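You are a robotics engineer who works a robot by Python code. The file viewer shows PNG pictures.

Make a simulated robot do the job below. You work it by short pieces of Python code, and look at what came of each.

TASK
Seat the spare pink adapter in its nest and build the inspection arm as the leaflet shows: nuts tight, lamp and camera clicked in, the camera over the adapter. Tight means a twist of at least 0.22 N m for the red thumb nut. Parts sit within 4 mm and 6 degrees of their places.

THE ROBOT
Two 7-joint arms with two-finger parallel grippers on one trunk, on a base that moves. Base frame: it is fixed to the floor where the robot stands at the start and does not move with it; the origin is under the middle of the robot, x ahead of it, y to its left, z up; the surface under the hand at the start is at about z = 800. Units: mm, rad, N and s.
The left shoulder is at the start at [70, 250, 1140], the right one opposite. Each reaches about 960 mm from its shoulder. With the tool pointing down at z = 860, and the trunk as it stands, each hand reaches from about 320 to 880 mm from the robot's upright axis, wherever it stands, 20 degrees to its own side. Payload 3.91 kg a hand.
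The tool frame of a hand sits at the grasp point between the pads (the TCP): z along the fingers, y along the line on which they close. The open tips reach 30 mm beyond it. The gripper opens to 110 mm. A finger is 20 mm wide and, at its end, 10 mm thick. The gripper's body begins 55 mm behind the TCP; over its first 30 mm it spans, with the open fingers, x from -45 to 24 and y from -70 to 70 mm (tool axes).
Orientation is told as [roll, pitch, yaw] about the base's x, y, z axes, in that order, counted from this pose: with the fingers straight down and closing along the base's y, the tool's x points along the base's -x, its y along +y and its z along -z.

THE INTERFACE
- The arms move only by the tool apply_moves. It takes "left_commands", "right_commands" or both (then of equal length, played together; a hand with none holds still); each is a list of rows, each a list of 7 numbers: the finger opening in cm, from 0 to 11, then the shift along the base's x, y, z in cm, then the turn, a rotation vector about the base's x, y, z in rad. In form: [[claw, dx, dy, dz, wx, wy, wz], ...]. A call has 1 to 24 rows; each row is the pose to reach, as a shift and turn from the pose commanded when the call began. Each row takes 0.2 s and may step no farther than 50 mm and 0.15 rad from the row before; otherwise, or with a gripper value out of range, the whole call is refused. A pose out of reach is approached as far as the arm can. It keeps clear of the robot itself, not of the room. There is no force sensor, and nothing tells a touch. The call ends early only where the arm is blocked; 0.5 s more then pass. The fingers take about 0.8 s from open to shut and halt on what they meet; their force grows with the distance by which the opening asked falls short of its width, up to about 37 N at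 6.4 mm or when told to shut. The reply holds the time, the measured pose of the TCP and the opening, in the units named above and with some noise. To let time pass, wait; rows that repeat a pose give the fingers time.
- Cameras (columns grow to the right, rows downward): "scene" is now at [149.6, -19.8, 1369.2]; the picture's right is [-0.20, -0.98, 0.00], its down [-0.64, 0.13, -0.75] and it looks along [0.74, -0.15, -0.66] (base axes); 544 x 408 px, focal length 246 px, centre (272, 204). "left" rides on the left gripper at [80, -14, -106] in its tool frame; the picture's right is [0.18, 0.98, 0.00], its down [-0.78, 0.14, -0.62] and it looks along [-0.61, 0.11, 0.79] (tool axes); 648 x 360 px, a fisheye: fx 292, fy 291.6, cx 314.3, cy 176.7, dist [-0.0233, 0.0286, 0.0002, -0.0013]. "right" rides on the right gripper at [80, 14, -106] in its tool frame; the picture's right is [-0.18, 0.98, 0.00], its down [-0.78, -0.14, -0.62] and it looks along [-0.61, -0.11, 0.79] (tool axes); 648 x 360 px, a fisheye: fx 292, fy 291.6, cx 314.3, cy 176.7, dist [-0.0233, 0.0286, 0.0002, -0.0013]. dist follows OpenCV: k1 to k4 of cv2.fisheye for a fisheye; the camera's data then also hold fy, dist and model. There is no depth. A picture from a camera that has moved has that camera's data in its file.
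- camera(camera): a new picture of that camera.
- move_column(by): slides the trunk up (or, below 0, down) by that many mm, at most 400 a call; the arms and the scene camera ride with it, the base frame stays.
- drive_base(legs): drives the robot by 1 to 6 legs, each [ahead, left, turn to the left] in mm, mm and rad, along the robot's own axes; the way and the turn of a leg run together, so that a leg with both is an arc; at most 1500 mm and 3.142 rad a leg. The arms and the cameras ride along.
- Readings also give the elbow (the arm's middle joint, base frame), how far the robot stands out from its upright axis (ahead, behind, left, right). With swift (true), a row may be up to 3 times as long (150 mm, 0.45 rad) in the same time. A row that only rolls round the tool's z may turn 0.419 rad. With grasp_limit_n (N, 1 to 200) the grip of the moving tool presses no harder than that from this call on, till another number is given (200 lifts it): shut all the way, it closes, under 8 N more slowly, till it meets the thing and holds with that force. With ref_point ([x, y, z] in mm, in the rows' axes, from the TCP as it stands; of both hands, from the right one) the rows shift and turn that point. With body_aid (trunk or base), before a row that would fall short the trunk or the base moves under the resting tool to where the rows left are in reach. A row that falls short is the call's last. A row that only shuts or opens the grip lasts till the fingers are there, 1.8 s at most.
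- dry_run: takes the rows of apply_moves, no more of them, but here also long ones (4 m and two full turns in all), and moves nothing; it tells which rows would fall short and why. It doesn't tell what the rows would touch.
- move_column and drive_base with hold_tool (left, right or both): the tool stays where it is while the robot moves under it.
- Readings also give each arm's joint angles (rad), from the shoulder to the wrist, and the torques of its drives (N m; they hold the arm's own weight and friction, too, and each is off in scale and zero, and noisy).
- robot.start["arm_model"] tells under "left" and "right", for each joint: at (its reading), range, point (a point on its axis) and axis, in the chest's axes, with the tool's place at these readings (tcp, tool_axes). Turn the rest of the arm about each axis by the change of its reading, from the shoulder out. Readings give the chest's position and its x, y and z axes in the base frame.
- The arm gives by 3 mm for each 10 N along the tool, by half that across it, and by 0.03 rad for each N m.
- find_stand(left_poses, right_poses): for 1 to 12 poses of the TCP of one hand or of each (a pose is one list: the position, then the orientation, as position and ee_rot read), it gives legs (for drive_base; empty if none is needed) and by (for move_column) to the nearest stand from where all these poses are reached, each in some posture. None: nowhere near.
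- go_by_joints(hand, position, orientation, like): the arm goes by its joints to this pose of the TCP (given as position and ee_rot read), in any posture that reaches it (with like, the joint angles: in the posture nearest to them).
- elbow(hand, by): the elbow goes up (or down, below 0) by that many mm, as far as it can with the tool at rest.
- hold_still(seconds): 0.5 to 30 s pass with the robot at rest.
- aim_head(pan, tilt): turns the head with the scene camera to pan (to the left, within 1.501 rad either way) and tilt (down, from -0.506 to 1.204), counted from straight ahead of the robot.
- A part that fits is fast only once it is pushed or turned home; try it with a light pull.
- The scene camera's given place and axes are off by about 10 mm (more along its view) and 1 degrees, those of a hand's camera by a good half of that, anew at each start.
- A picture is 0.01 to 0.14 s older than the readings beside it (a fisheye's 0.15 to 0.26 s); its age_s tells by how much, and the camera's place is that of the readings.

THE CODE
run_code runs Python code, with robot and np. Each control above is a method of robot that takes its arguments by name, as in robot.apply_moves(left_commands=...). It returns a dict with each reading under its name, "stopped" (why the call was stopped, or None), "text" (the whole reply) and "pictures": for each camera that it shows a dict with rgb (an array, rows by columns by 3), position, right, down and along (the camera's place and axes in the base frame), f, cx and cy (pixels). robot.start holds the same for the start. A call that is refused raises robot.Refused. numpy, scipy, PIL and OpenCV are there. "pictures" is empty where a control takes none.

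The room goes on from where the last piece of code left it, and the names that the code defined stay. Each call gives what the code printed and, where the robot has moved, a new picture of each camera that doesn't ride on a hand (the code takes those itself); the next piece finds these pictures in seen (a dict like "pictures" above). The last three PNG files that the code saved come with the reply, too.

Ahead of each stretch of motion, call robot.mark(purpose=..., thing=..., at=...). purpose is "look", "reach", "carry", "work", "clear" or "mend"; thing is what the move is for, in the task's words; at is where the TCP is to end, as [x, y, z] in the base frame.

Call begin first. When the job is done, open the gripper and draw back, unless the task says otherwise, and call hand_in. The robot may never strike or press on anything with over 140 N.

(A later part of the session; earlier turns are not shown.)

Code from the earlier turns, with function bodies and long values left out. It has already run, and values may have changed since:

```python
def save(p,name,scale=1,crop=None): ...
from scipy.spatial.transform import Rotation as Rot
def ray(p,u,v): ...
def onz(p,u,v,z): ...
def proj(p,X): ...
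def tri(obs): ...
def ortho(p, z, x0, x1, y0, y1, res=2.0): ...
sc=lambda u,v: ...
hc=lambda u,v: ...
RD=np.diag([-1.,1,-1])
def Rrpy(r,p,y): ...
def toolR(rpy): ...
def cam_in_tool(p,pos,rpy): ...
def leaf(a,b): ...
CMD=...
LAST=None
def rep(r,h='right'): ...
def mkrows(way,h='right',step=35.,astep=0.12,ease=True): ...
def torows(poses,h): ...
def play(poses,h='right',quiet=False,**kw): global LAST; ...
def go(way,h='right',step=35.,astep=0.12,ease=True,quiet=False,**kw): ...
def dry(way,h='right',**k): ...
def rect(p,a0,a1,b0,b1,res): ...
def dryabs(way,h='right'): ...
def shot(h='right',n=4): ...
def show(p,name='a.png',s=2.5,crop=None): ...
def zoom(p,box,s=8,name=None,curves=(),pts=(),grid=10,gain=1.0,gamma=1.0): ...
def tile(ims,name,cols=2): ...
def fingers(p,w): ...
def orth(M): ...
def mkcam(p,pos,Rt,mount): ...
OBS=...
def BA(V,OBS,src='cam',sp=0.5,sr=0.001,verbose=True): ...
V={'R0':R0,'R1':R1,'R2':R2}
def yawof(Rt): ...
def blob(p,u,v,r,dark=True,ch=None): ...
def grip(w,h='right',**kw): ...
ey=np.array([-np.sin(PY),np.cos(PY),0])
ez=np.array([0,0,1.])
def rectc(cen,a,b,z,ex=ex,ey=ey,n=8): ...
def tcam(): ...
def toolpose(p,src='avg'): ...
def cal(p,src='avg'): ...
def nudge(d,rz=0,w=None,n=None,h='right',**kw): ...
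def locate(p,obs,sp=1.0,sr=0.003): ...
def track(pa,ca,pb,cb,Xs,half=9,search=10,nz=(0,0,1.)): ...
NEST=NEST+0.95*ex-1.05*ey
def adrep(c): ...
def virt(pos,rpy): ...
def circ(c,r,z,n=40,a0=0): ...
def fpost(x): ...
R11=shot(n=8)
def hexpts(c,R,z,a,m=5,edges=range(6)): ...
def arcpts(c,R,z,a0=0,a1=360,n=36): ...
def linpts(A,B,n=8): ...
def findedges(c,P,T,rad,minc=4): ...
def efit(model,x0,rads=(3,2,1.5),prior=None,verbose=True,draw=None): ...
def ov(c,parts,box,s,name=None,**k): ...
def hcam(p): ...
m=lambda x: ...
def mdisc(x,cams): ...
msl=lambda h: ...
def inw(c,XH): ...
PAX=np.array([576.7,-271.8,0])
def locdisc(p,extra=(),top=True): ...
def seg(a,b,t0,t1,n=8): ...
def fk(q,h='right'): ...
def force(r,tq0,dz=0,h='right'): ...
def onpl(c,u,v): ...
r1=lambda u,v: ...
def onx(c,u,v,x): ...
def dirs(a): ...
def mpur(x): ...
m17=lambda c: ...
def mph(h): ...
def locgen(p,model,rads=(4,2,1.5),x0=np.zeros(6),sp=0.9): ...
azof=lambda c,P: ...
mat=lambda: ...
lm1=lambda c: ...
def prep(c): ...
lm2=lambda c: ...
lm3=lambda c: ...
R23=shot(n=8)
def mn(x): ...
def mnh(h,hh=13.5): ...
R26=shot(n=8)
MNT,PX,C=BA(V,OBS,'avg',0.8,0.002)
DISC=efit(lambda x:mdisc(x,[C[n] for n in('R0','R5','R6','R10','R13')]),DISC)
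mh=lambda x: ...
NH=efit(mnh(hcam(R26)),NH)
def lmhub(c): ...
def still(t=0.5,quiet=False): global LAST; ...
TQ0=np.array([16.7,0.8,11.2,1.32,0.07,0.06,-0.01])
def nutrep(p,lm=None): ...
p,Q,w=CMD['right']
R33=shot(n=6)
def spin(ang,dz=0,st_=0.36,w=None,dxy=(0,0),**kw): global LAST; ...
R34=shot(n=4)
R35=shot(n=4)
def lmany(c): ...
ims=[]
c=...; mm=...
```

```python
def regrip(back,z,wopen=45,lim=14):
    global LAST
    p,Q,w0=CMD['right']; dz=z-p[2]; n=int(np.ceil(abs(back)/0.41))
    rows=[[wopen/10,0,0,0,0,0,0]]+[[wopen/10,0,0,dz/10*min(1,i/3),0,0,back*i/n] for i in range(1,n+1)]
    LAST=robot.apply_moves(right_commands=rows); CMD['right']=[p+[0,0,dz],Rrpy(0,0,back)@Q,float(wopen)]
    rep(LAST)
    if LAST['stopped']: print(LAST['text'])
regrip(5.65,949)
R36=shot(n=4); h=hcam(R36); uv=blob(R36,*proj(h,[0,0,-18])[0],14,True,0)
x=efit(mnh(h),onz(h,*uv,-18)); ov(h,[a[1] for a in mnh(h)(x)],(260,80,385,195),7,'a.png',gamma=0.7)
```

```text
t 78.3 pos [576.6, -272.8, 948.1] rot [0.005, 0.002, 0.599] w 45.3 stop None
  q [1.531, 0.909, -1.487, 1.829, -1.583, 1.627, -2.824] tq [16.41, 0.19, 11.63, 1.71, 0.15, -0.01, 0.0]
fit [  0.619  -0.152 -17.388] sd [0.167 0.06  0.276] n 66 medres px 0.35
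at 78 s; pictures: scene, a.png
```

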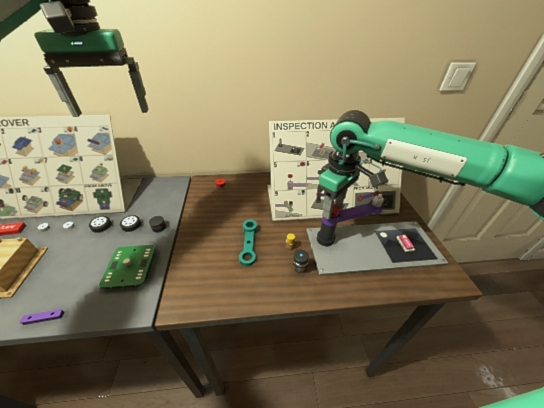

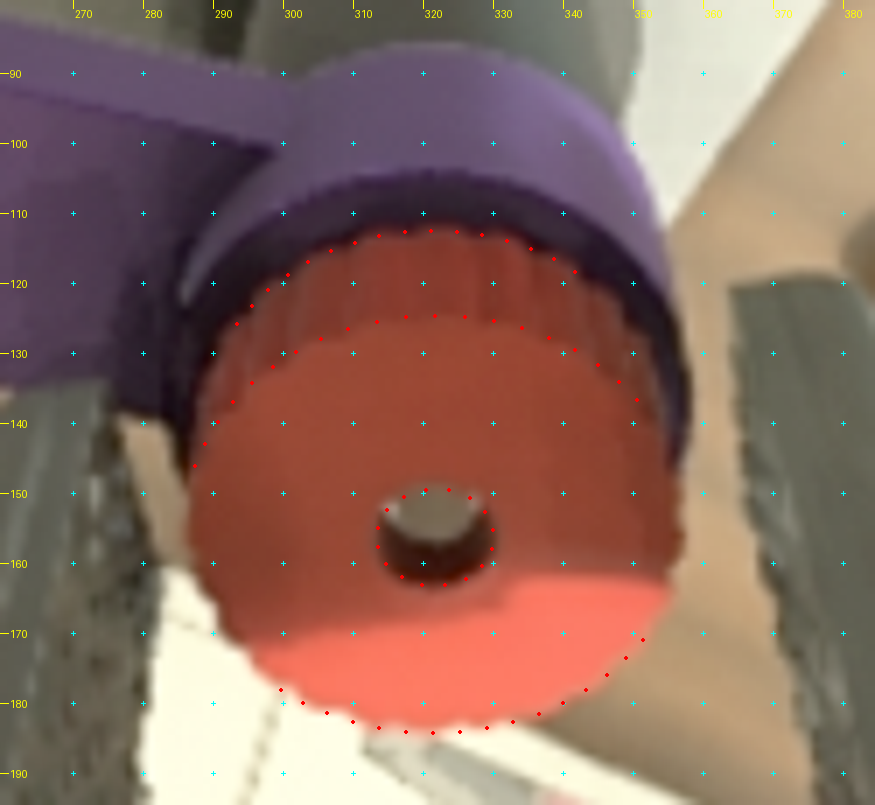

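```python
def stroke(ang,dz,up=0,lim=14,st_=0.40):
    global LAST
    p,Q,w0=CMD['right']; n=int(np.ceil(abs(ang)/st_))
    rows=([[w0/10,0,0,up/10,0,0,0]] if up else [])+[[0,0,0,up/10,0,0,0]]+[[0,0,0,(up+dz*i/n)/10,0,0,ang*i/n] for i in range(1,n+1)]
    LAST=robot.apply_moves(right_commands=rows,grasp_limit_n=lim); CMD['right']=[p+[0,0,up+dz],Rrpy(0,0,ang)@Q,0.]
    rep(LAST); print('  force',force(LAST,TQ0,-25))
    if LAST['stopped']: print(LAST['text'])
stroke(-5.65,-1.3,up=1.2)
R37=shot(n=4); h=hcam(R37); x=efit(mnh(h),[0.5,0,-18.5])
tile([zoom(R35,(275,85,370,190),7),zoom(R37,(275,85,370,190),7)],'a.png')
```

```text
t 83.1 pos [576.8, -273.2, 949.3] rot [-0.005, -0.003, 1.229] w 34.3 stop None
  q [1.508, 0.911, -1.459, 1.831, -1.599, 1.634, 2.831] tq [16.15, 0.53, 9.37, 2.36, 1.02, 0.65, 0.05]
  force (array([ 5.1, -0.4,  0.8]), 0.06)
fit [  0.26    0.03  -18.837] sd [0.159 0.063 0.257] n 63 medres px 0.25
at 83 s; pictures: scene, a.png
```

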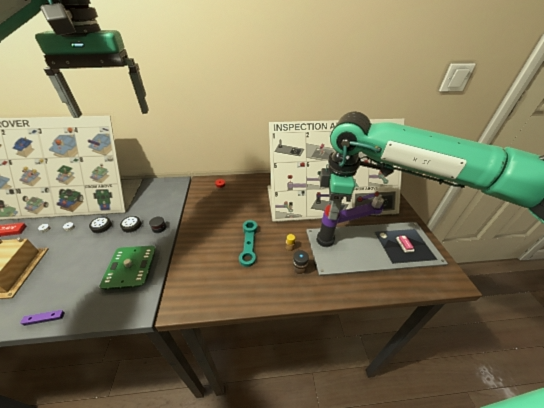

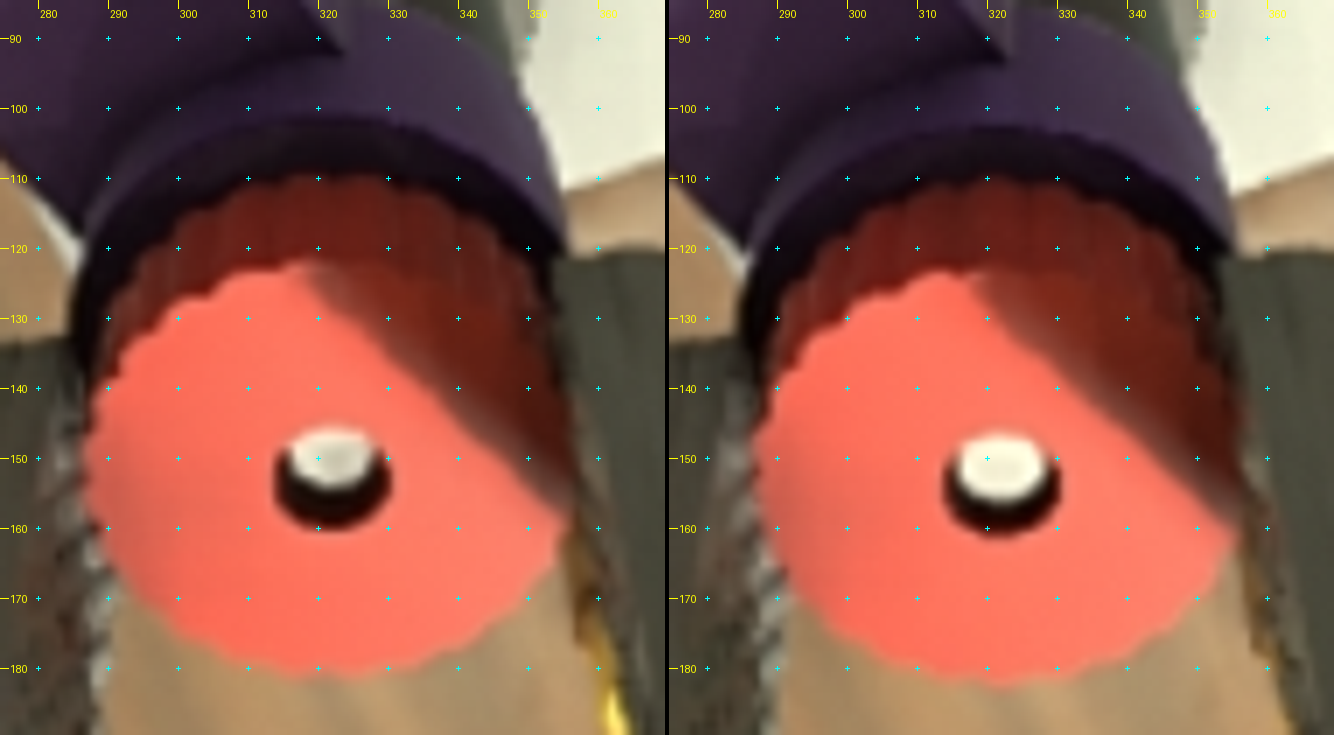

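```python
ims=[zoom(R37,(275,85,370,190),6)]
CMDx=CMD['right']
for k in range(2):
    regrip(5.65,CMD['right'][0][2])
    stroke(-5.65,-1.1)
    p_=shot(n=4); ims.append(zoom(p_,(275,85,370,190),6)); x=efit(mnh(hcam(p_)),[0.5,0,-18.5])
    if LAST['right_joint torques'][6]>0.15 or LAST['stopped']: break
R38=p_; tile(ims,'a.png',3)
```

```text
t 86.7 pos [576.4, -273.5, 949.5] rot [0.005, 0.001, 0.601] w 45.2 stop None
  q [1.546, 0.911, -1.496, 1.827, -1.569, 1.625, -2.827] tq [16.76, 0.32, 10.98, 0.85, 0.11, 0.15, 0.04]
t 91.4 pos [576.0, -272.7, 948.0] rot [-0.001, 0.004, 1.226] w 34.5 stop None
  q [1.553, 0.908, -1.499, 1.826, -1.573, 1.632, 2.834] tq [15.26, -0.6, 10.14, 1.18, 0.14, -0.13, -0.03]
  force (array([-0.4, -1. ,  3.1]), -0.02)
fit [  0.639   0.038 -18.545] sd [0.147 0.057 0.236] n 67 medres px 0.24
t 95.3 pos [576.6, -272.9, 948.0] rot [0.006, 0.002, 0.605] w 44.8 stop None
  q [1.555, 0.909, -1.494, 1.824, -1.562, 1.632, -2.831] tq [16.16, 0.05, 11.18, 0.64, -0.01, 0.06, 0.03]
t 99.8 pos [575.0, -273.8, 946.7] rot [-0.001, 0.0, 1.229] w 35.6 stop None
  q [1.529, 0.911, -1.477, 1.833, -1.587, 1.634, 2.834] tq [17.05, -0.21, 11.69, 2.16, 0.71, 0.32, 0.02]
  force (array([ 3.1, -0.9, -2.1]), 0.03)
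fit [  0.747   0.055 -17.909] sd [0.173 0.06  0.278] n 64 medres px 0.36
at 100 s; pictures: scene, a.png
```

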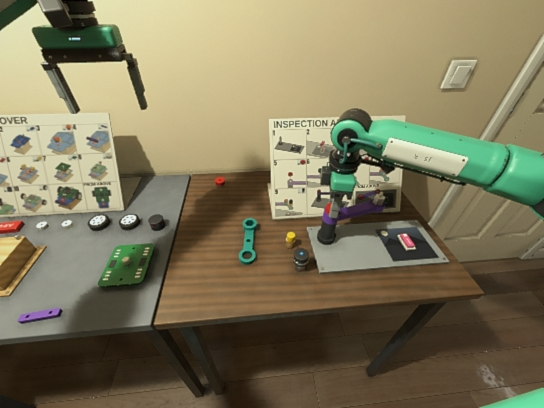

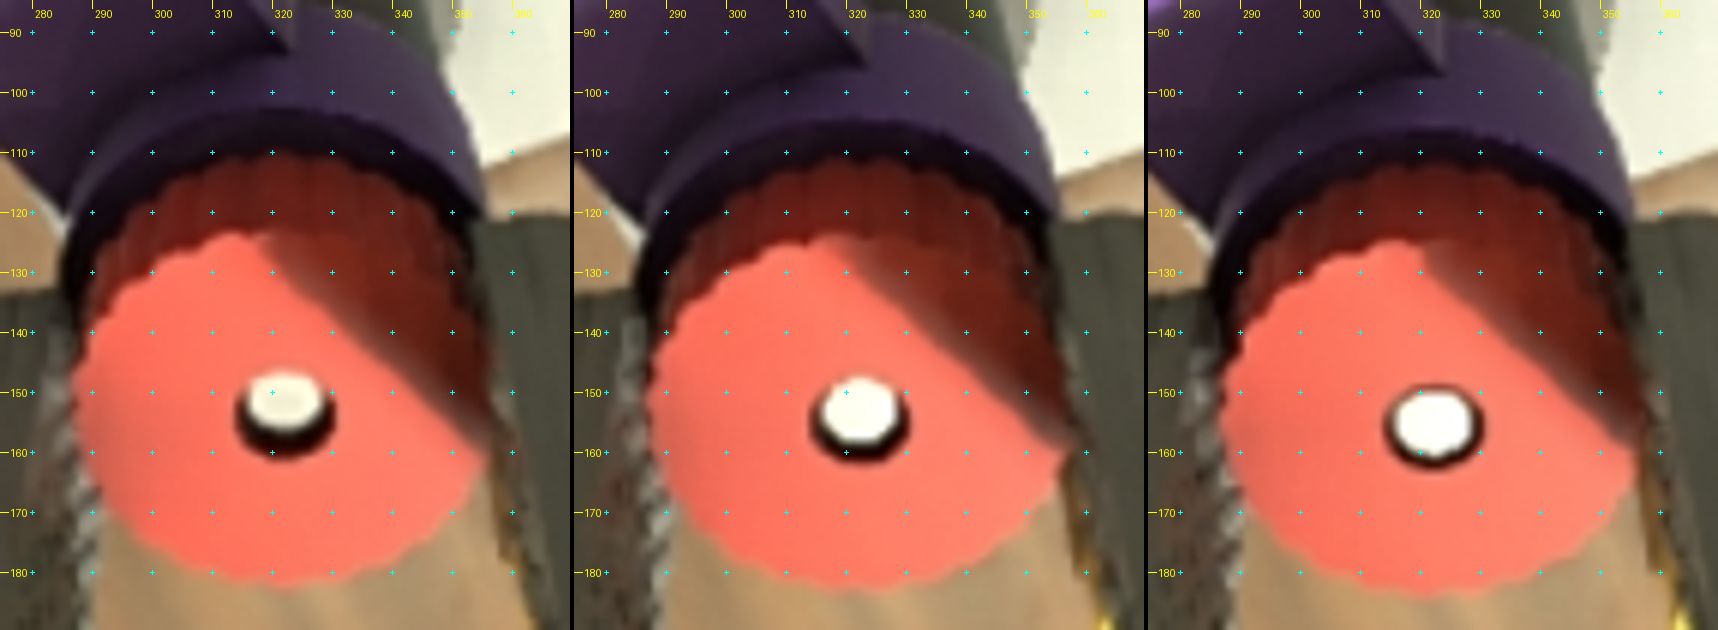

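```python
regrip(5.65,CMD['right'][0][2]+1.2)
stroke(-1.2,-0.25)
tot=1.2
while LAST['right_joint torques'][6]<0.12 and tot<5.5 and not LAST['stopped']:
    spin(-0.74,dz=-0.15,st_=0.38); tot+=0.74
print(tot)
R39=shot(n=4); zoom(R39,(260,70,385,195),7,'a.png',gamma=0.7)
```

```text
t 103.7 pos [576.6, -273.3, 948.7] rot [0.004, 0.001, 0.6] w 45.1 stop None
  q [1.532, 0.909, -1.473, 1.829, -1.578, 1.639, -2.826] tq [16.62, -0.01, 10.87, 1.32, 0.15, 0.04, -0.12]
t 105.8 pos [576.7, -271.5, 948.4] rot [0.003, 0.0, -0.599] w 35.1 stop None
  q [1.545, 0.913, -1.492, 1.834, -1.574, 1.625, -1.623] tq [15.18, 0.71, 10.23, 1.33, 0.41, 0.64, 0.03]
  force (array([2.8, 1.1, 1.6]), 0.04)
t 106.8 pos [577.2, -271.1, 948.3] rot [0.005, 0.003, -1.344] w 35.1 stop None
  q [1.529, 0.911, -1.473, 1.834, -1.585, 1.632, -0.876] tq [15.73, 1.79, 9.98, 1.78, 0.53, 0.79, 0.01]
  force (array([3.6, 1.4, 0.8]), 0.02)
t 107.9 pos [577.0, -271.4, 946.5] rot [0.003, 0.004, -2.082] w 35.1 stop None
  q [1.553, 0.909, -1.492, 1.831, -1.571, 1.63, -0.14] tq [16.08, 1.51, 10.05, 1.05, 0.46, 0.78, 0.06]
  force (array([3.3, 1.6, 0.5]), 0.07)
t 108.8 pos [575.2, -272.4, 946.4] rot [0.005, -0.001, -2.814] w 35.5 stop None
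  q [1.562, 0.909, -1.504, 1.831, -1.567, 1.63, 0.595] tq [15.72, 0.01, 10.99, 2.27, 0.69, -0.02, 0.18]
  force (array([ 2. , -2. ,  0.8]), 0.19)
3.42
at 109 s; pictures: scene, a.png
```

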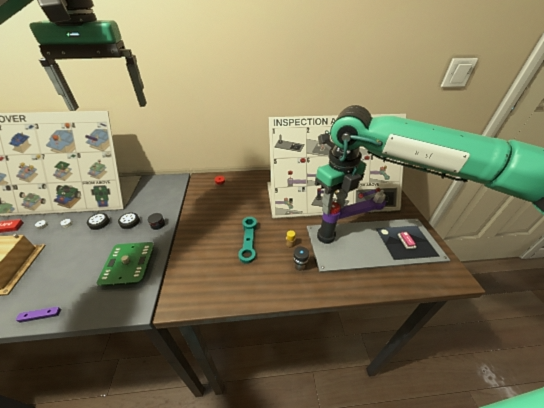

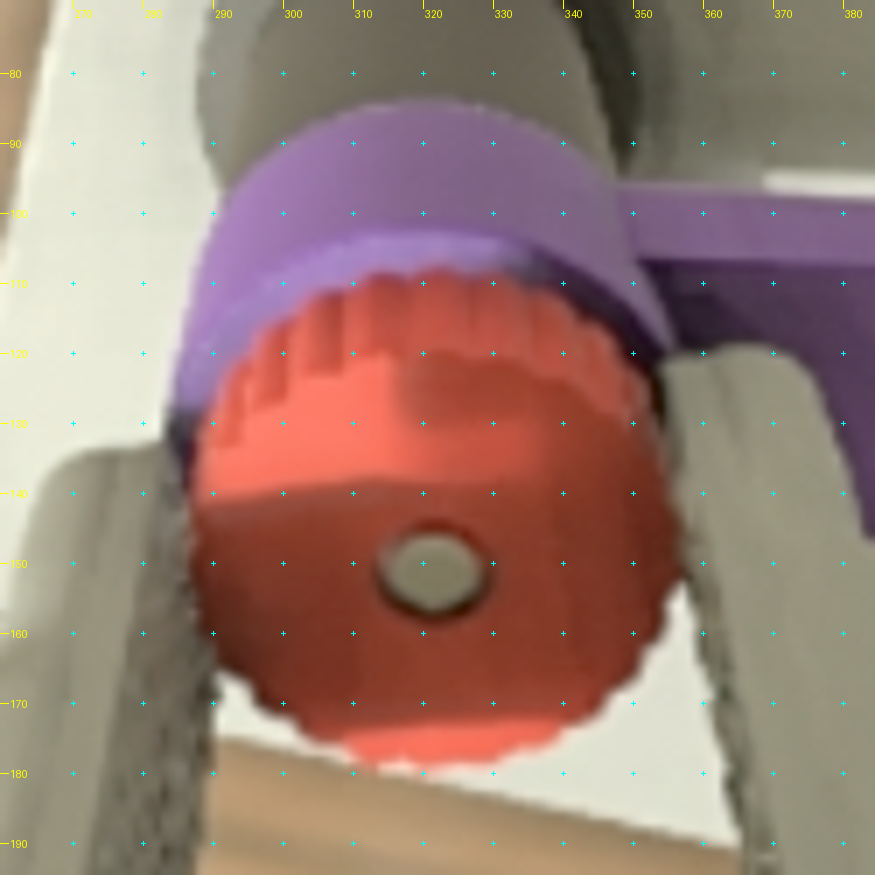

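```python
spin(-0.25,st_=0.13)
R40=shot(n=4); tile([zoom(R39,(275,95,370,185),8,gamma=0.7),zoom(R40,(275,95,370,185),8,gamma=0.7)],'a.png')
print(yawof(CMD['right'][1]@RD))
```

```text
t 109.7 pos [576.5, -272.4, 947.0] rot [0.001, 0.001, -3.076] w 34.9 stop None
  q [1.557, 0.908, -1.497, 1.827, -1.567, 1.634, 0.853] tq [15.84, -0.49, 11.17, 1.54, 0.85, 0.02, 0.11]
  force (array([ 2.6, -2.2,  0.3]), 0.12)
[ 0.    0.   -3.07]
at 110 s; pictures: scene, a.png
```

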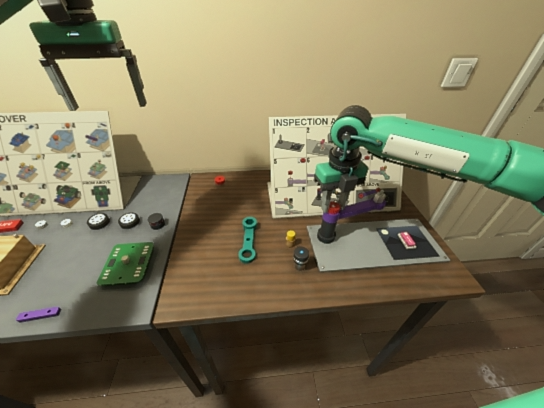

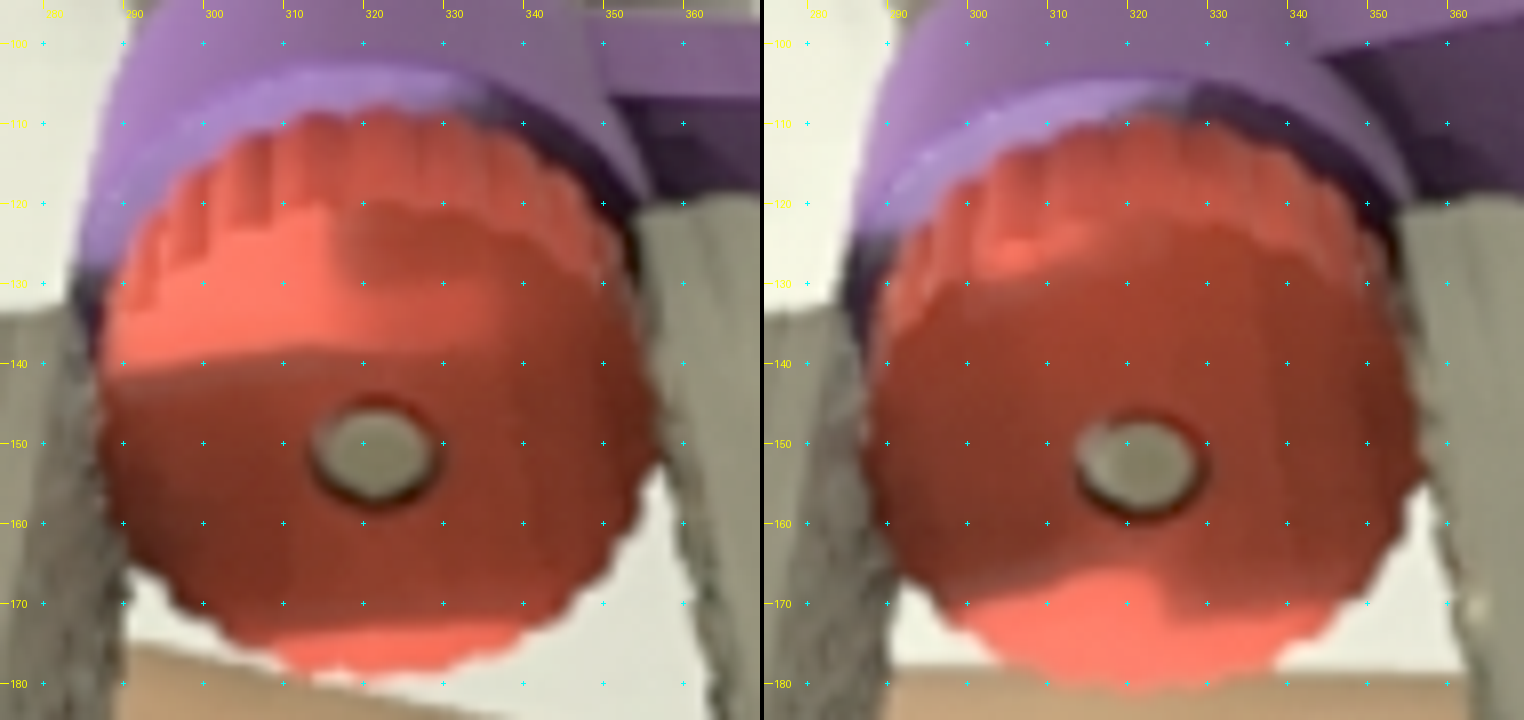

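```python
grip(0,grasp_limit_n=32)
ims=[zoom(shot(n=4),(275,95,370,185),6,gamma=0.7)]
spin(-0.13,st_=0.07); ims.append(zoom(shot(n=4),(275,95,370,185),6,gamma=0.7))
if LAST['right_joint torques'][6]<0.33:
    spin(-0.13,st_=0.07); ims.append(zoom(shot(n=4),(275,95,370,185),6,gamma=0.7))
tile(ims,'a.png',3)
```

```text
t 110.1 pos [576.5, -272.3, 947.0] rot [0.001, 0.001, -3.074] w 34.1 stop None
  q [1.557, 0.908, -1.497, 1.829, -1.569, 1.634, 0.853] tq [15.54, -0.33, 11.05, 2.01, 1.12, -0.08, -0.12]
t 110.8 pos [576.1, -272.3, 947.0] rot [0.004, 0.001, 3.099] w 34.1 stop None
  q [1.555, 0.908, -1.494, 1.829, -1.569, 1.635, 0.965] tq [15.74, -0.76, 11.37, 1.46, 0.68, 0.05, 0.34]
  force (array([ 2.1, -1.8,  0.3]), 0.35)
at 111 s; pictures: scene, a.png
```

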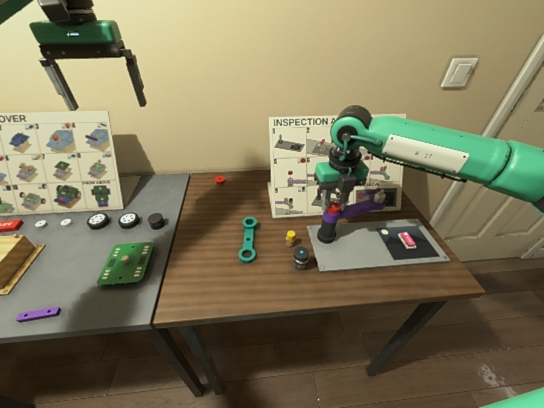

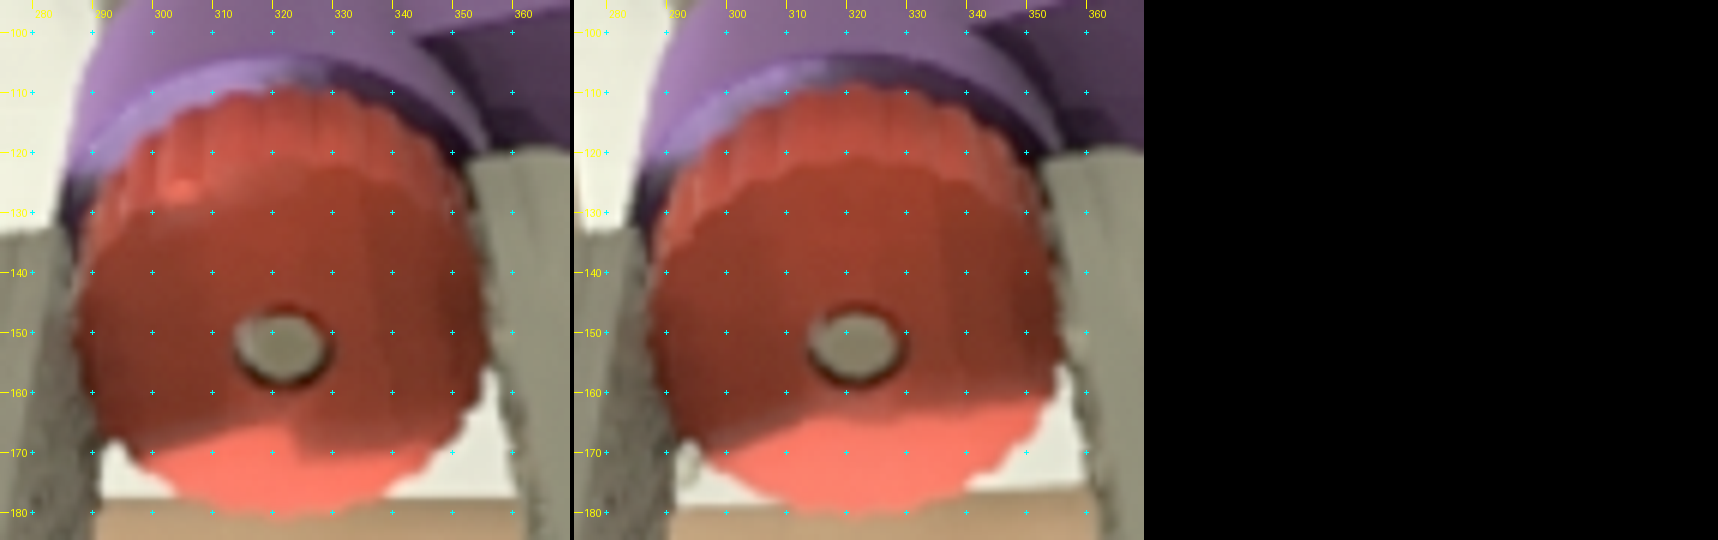

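```python
spin(-0.09,st_=0.05); print(yawof(CMD['right'][1]@RD))
R41=shot(n=4); ims.append(zoom(R41,(275,95,370,185),6,gamma=0.7)); tile(ims,'a.png',3); show(R41,'b.png',2.5)
```

```text
t 111.4 pos [576.5, -272.2, 947.0] rot [0.004, 0.0, 3.011] w 34.1 stop None
  q [1.553, 0.906, -1.492, 1.826, -1.571, 1.639, 1.051] tq [15.08, -0.73, 11.16, 0.57, 0.43, -0.17, 0.38]
  force (array([ 0.5, -1.8,  1.9]), 0.39)
[0.    0.    2.993]
at 111 s; pictures: scene, a.png, b.png
```

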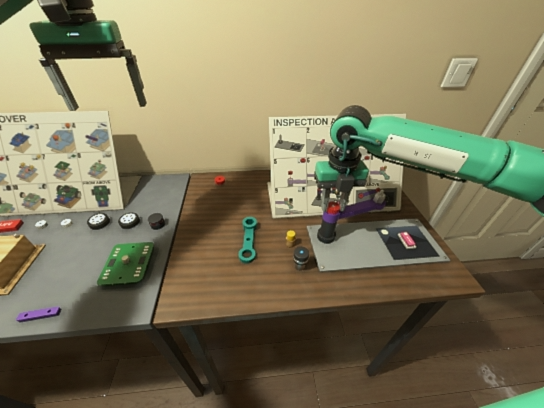

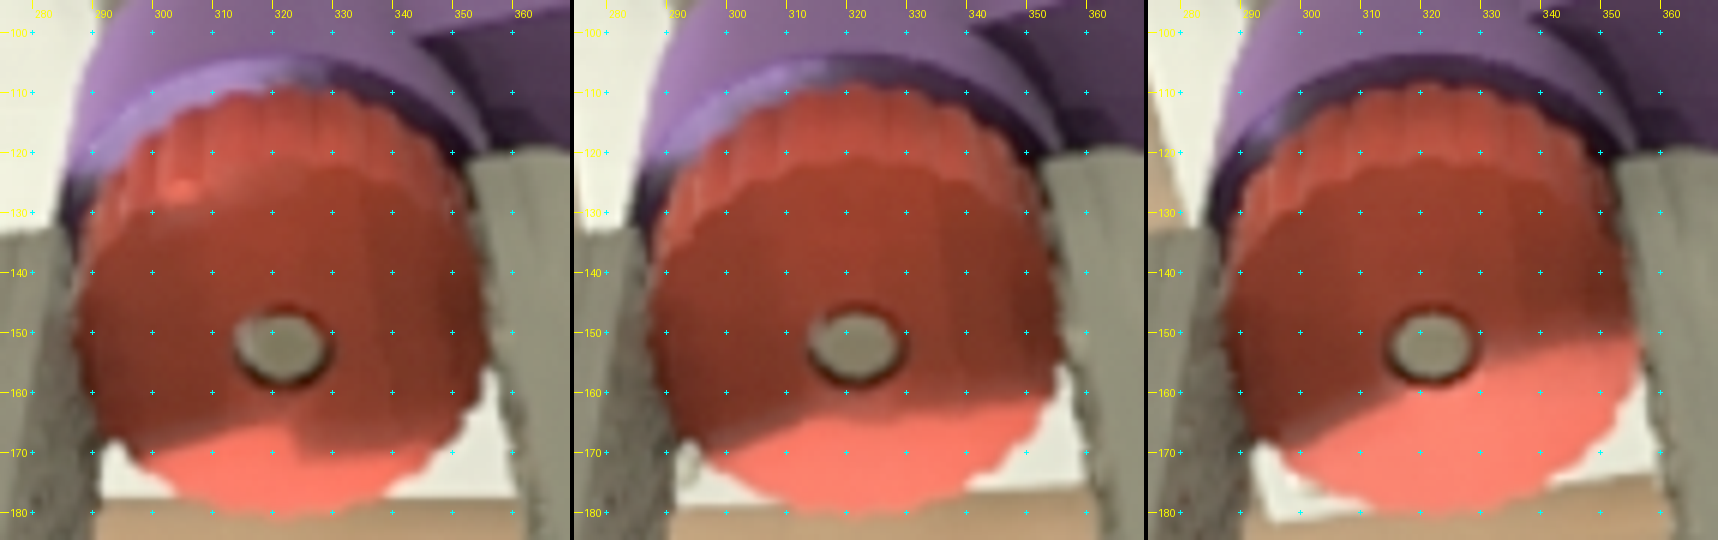

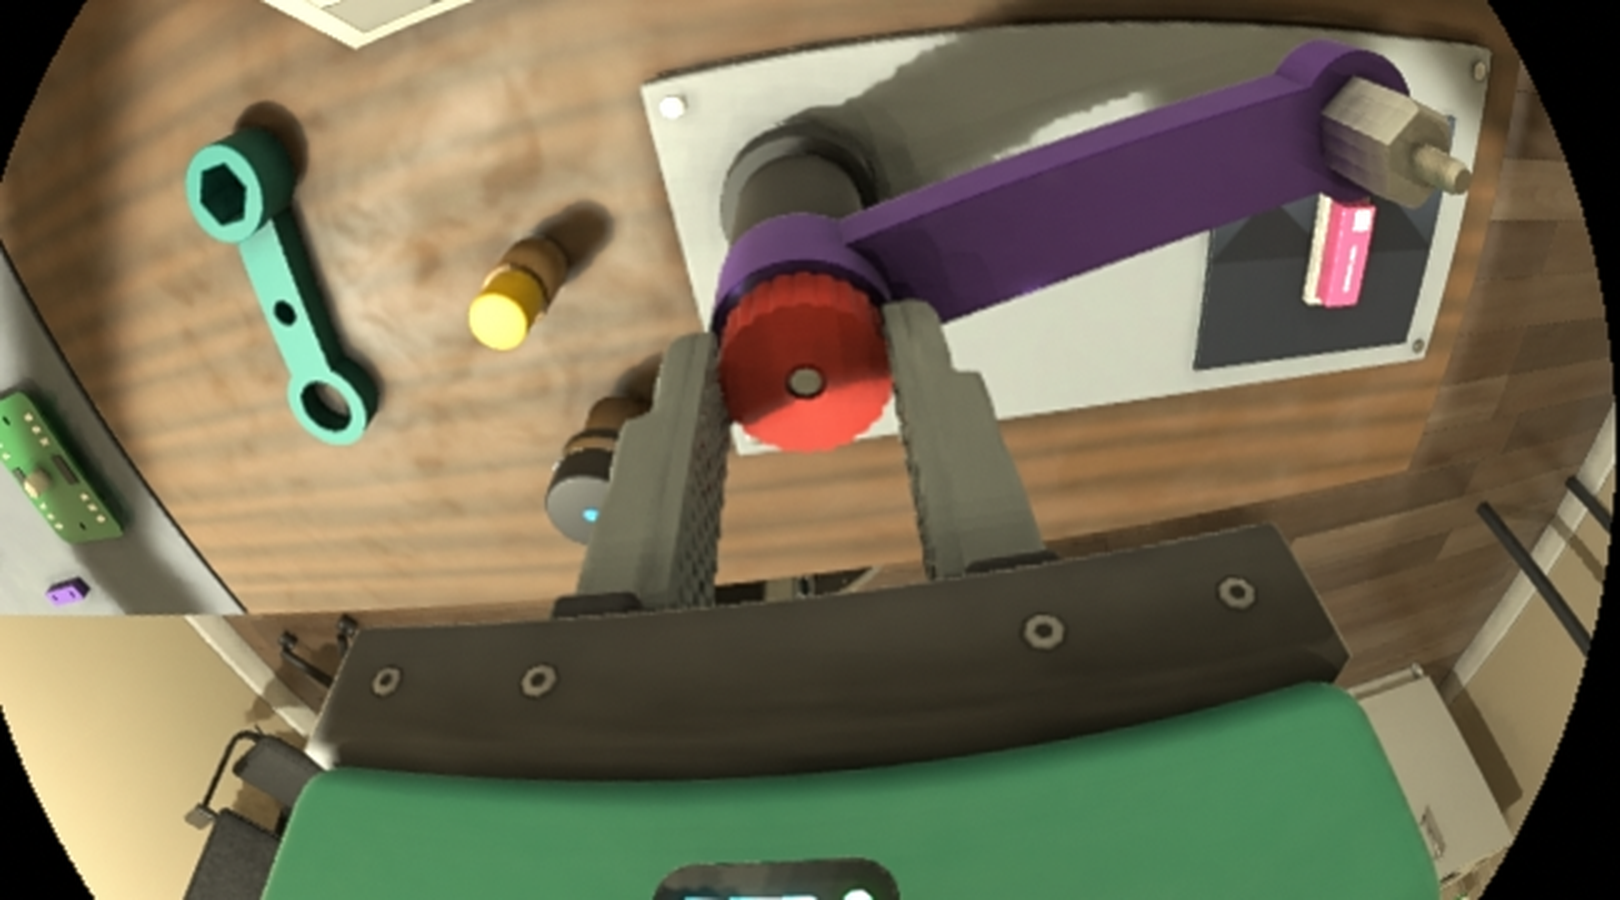

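```python
def lm41(c):
    az=azof(c,PAX); HC=[576.45,-271.95]
    return [arcpts(DISC[:2],DISC[2],DISC[3],az-10,az+70,10),seg('plFL','plNL',0.02,0.5,10),seg('plFL','plFR',0.02,0.55,12),seg('plNL','plNR',0.35,0.98,12),seg('mNL','mNR',0.05,0.95,8),seg('mNL','mFL',0.05,0.45,6)]
c,mm=locgen(R41,lm41); C41=c
ov(c,mm,(240,0,620,200),4,'b.png')
zoom(R41,(505,10,600,130),11,'a.png',gamma=0.7)
```

```text
fit [-0.819 -0.001  1.093 -0.929 -0.344 25.69 ] sd [0.27  0.337 0.347 1.858 1.926 1.173] n 62 medres px 0.14
at 111 s; pictures: b.png, a.png
```

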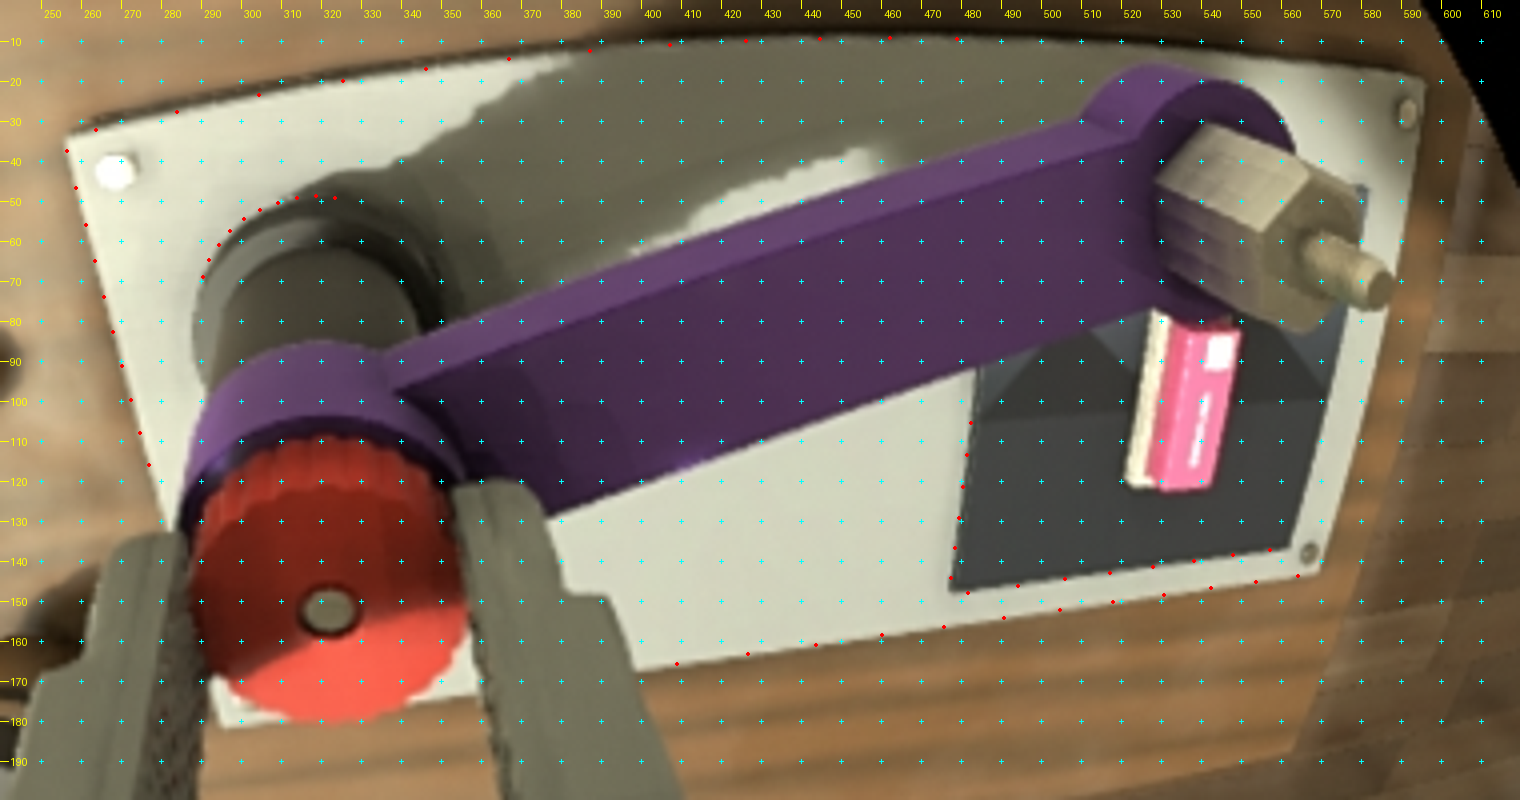

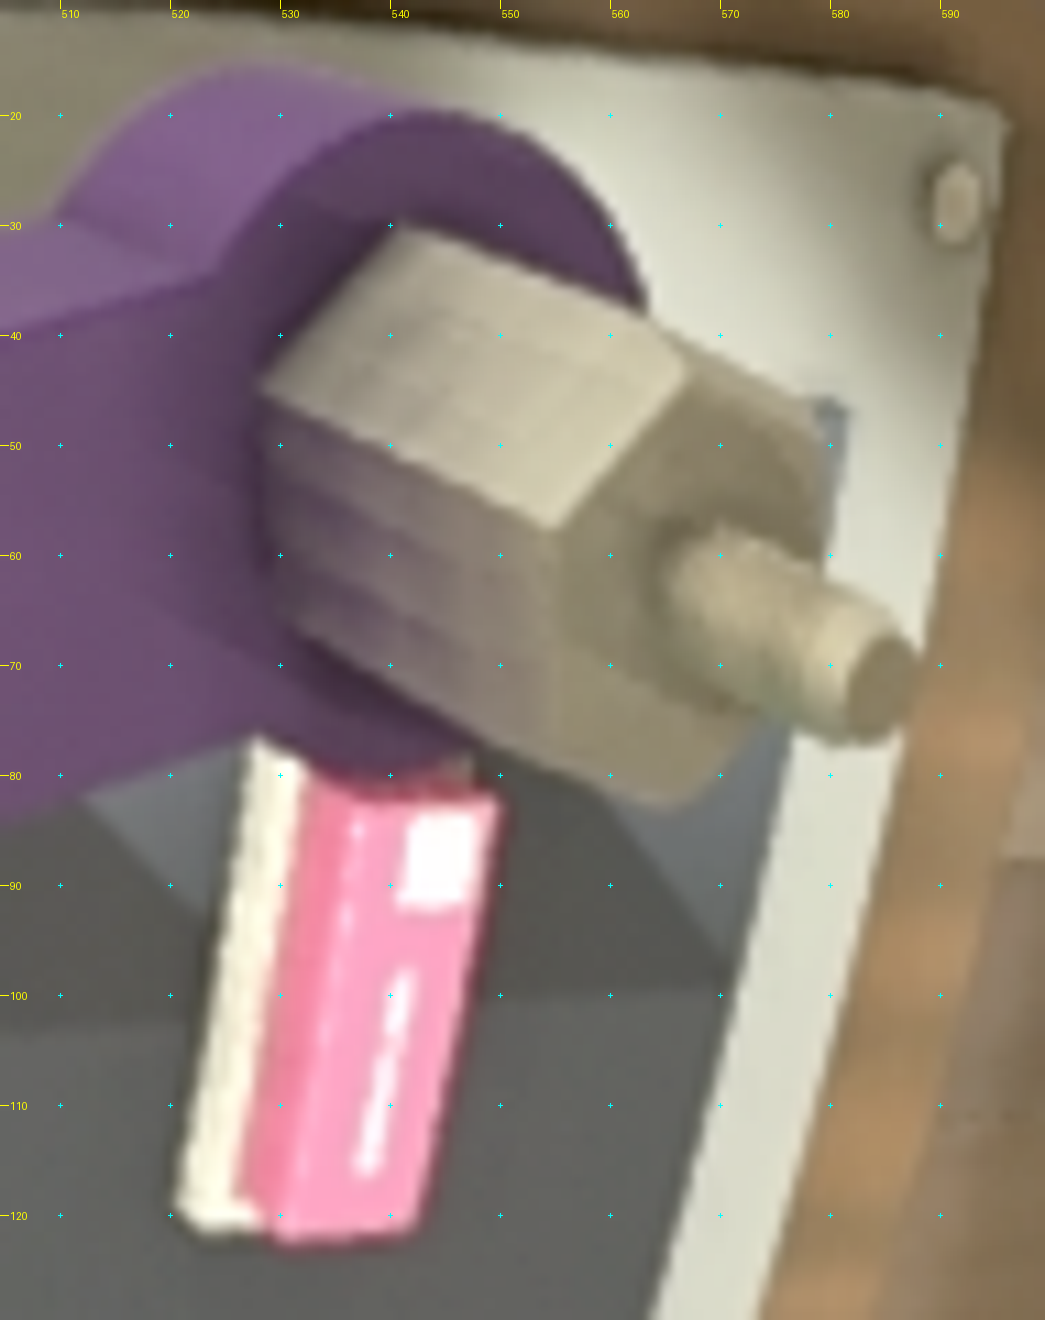

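```python
def locgen(p,model,rads=(4,2,1.5),x0=np.zeros(6),sp=1.2,sy=12.):
    pos,Rt=toolpose(p)
    mk=lambda x:mkcam(p,pos+x[:3],Rot.from_rotvec(x[3:]/1000).as_matrix()@Rt,MNT)
    def m(x):
        c=mk(x); return [(c,e) for e in model(c)]
    x=efit(m,x0,rads=rads,prior=lambda x:[*(x[:3]/sp),*(x[3:5]/2.0),x[5]/sy])
    return mk(x),[a[1] for a in m(x)]
C41,mm=locgen(R41,lm41,x0=np.array([0,0,1,0,0,26.]),sy=50)
C36,mm=locgen(R36,lmhub,sy=50); C26=C['R26']
def mbar(c):
    def m(x):
        d,n=dirs(x[0]); o=np.array([576.6,-271.8,0]); s=np.sign((c['position']-o)@n)
        L=lambda lat,z:linpts(o+40*d+lat*n+(z+40*x[3])*ez,o+122*d+lat*n+(z+122*x[3])*ez,12)
        return [(c,L(s*14.1,x[1])),(c,L(-s*14.1,x[1])),(c,L(s*14.1,x[1]-x[2]))]
    return m
for c in (C26,C36,C41):
    x=efit(mbar(c),[-1.417,902,16.3,0],prior=lambda x:[(x[1]-902)/0.3,(x[2]-16.3)/0.3,x[3]/0.01]); print(np.degrees(x[0]))
X,res=tri([(C41,584.9,71.8),(C26,88.9,126.2)]); print(X,res,np.hypot(*(X-PAX)[:2]),np.degrees(np.arctan2(*(X-PAX)[1::-1])))
for z in (938,939,940,941):
    X=onz(C41,584.9,71.8,z)-PAX; print(z,np.hypot(*X[:2]),np.degrees(np.arctan2(X[1],X[0])))
for uv in [(530.3,122.3),(542,121.5),(549.7,82.3)]: print([((onz(C41,*uv,z)-NEST)@ey).round(1) for z in (821,822,823)])
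```

```text
fit [-0.839  0.052  1.038 -1.098 -0.366 25.679] sd [0.27  0.357 0.351 1.974 1.926 1.196] n 62 medres px 0.15
fit [  0.077  -0.077   1.85   -2.343  -0.703 -15.793] sd [0.139 0.172 0.302 1.197 1.114 0.91 ] n 61 medres px 0.15
fit [ -1.396 902.002  16.782  -0.064] sd [0.005 0.26  0.438 0.011] n 38 medres px 0.23
-79.97455972713456
fit [ -1.404 902.043  16.481  -0.046] sd [0.003 0.238 0.249 0.007] n 36 medres px 0.19
-80.4477459556309
fit [ -1.432 902.532  15.35   -0.007] sd [0.003 0.31  0.287 0.007] n 39 medres px 0.15
-82.0480768061923
[ 598.012 -420.239  939.259] [array([-2.1, -0.2]), array([-1.6,  0.7])] 149.96078816086464 -81.82978390560518
938 153.073175611894 -82.3372414842746
939 151.99259625661293 -82.09346900145282
940 150.91480762687783 -81.84621008827965
941 149.83986994323357 -81.59539882188655
[np.float64(5.1), np.float64(6.0), np.float64(6.8)]
[np.float64(-12.7), np.float64(-11.7), np.float64(-10.8)]
[np.float64(-12.2), np.float64(-11.3), np.float64(-10.3)]
at 111 s; pictures: none, as the robot has not moved
```

```python
c=C['R11']; ring=onz(c,424.5,27.5,811); print(ring,np.degrees(np.arctan2(*(ring-PX['thex'])[1::-1])))
robot.mark(purpose='clear',thing='red thumb nut',at=[577,-272,975])
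p,Q,w=CMD['right']
play([(p,Q,46.),(p+[0,0,10],Q,46.),(p+[0,3,28],Q,46.)],quiet=True)
robot.mark(purpose='reach',thing='teal link',at=[629,-57,832])
go([([590,-215,975],[0,0,-3.3],46),([620,-90,915],[0,0,-3.335],46),([630,-57,872],[0,0,-3.337],46)],step=35)
still(quiet=True)
R42=shot(n=8); show(R42,'a.png',3)
```

```text
[558.415 -41.329 811.   ] 168.00319587863646
t 115.0 pos [628.9, -55.8, 870.9] rot [0.001, 0.001, 2.951] w 46.1 stop None
  q [1.461, 0.386, -1.557, 1.511, -1.677, 1.536, 1.316] tq [20.41, 0.12, 11.67, 2.27, -0.05, 0.02, 0.01]
at 116 s; pictures: scene, a.png
```

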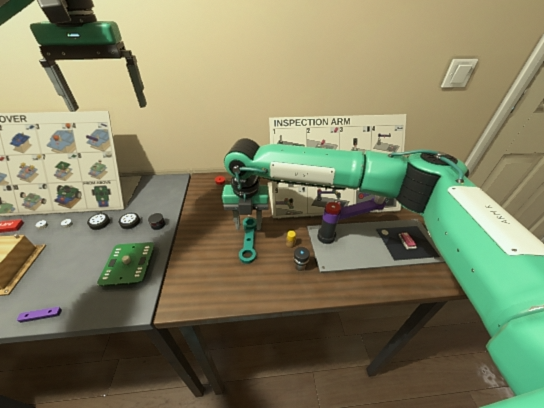

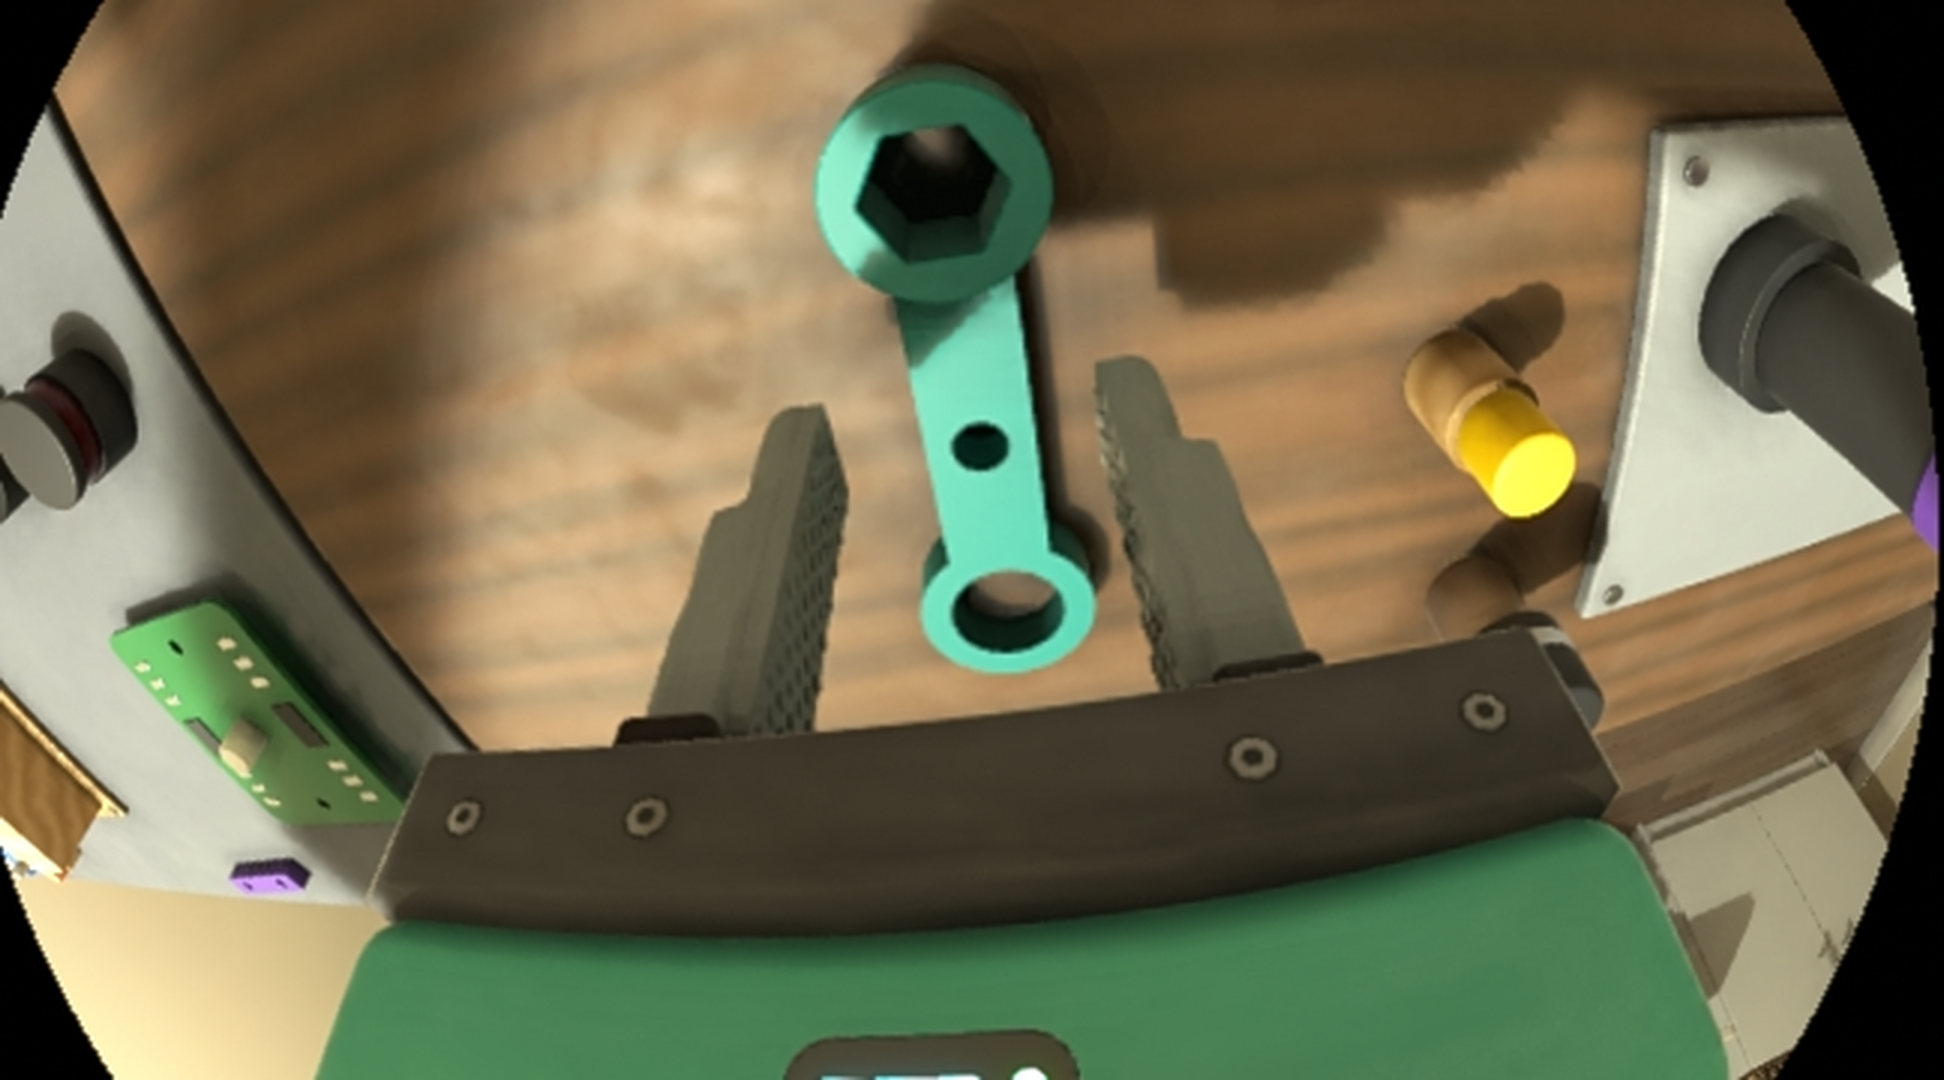

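```python
V['R42']=R42
c=cal(R42); x=efit(lambda x:[(c,hexpts(x[:2],x[3],823.1,x[2]))],[*onz(c,311,64.5,823.1)[:2],0.31,14.1])
OBS['thex']['R42']=tuple(proj(c,[x[0],x[1],823.1])[0])
OBS['lamp']={'R42':blob(R42,510.3,157.8,19,False,1),'R26':blob(R26,431.8,121.7,15,False,1),'R0':(378,123.9)}
OBS['thole']={'R42':blob(R42,326.3,148.3,14),'R26':blob(R26,489,158.5,6.5),'R11':blob(R11,481.7,43.3,10),'R23':blob(R23,146.7,33.3,14,True,1)}
print(OBS['lamp'],OBS['thole'])
zoom(R42,(460,95,540,180),11,'b.png',gamma=0.9,pts=[OBS['lamp']['R42']])
del OBS['thole']
MNT,PX,C=BA(V,OBS,'avg',0.8,0.002,verbose=False); print(MNT,PX['thex'],PX['lamp'],C['R42']['tp'],toolpose(R42)[0],CMD['right'][0])
def mteal(x):
    cx,cy,a,zt,zb,Rh,R,hw,s1,r1,s2,r2,R2_=x; d,n=dirs(a); o=np.array([cx,cy,0]); out=[]
    for k in('R42','R11','R26'):
        c=C[k]; out+=[(c,hexpts(o,Rh,zt,a+np.pi/6,3)),(c,arcpts(o,R,zt,n=18)),(c,arcpts(o+s1*d,r1,zb,n=12)),(c,arcpts(o+s2*d,r2,zb,n=18)),(c,arcpts(o+s2*d,R2_,zb,np.degrees(a)-120,np.degrees(a)+120,14))]
        out+=[(c,linpts(o+42*d+s*hw*n+zb*ez,o+88*d+s*hw*n+zb*ez,6)) for s in(-1,1)]
    return out
TEAL=efit(mteal,[*PX['thex'][:2],np.radians(168.3),823.1,812,14.1,21,12,55,5.3,110,12.5,20]); print(np.degrees(TEAL[2]))
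ov(C['R42'],[a[1] for a in mteal(TEAL)[:7]],(250,10,390,235),5,'a.png')
```

```text
fit [664.688 -64.717   0.309  14.226] sd [0.051 0.047 0.011 0.04 ] n 30 medres px 0.12
{'R42': (np.float64(507.98), np.float64(157.14)), 'R26': (np.float64(432.2), np.float64(121.56)), 'R0': (378, 123.9)} {'R42': (np.float64(326.38), np.float64(148.49)), 'R26': (np.float64(489.03), np.float64(158.62)), 'R11': (np.float64(481.66), np.float64(43.27)), 'R23': (np.float64(147.15), np.float64(33.21))}
[-0.248 -2.272  1.775  0.007  0.006 -0.   ] [665.267 -64.292 823.003] [ 578.184 -165.538  842.177] [627.819 -55.935 870.833] [627.174 -56.197 870.425] [630. -57. 872.]
fit [665.361 -64.361   2.93  823.329 813.481  14.156  20.953  12.159  59.695
   5.847 109.957  14.193  22.068] sd [0.048 0.046 0.001 0.077 0.06  0.049 0.058 0.052 0.182 0.11  0.069 0.041
 0.054] n 259 medres px 0.12
167.857766956619
at 116 s; pictures: b.png, a.png
```

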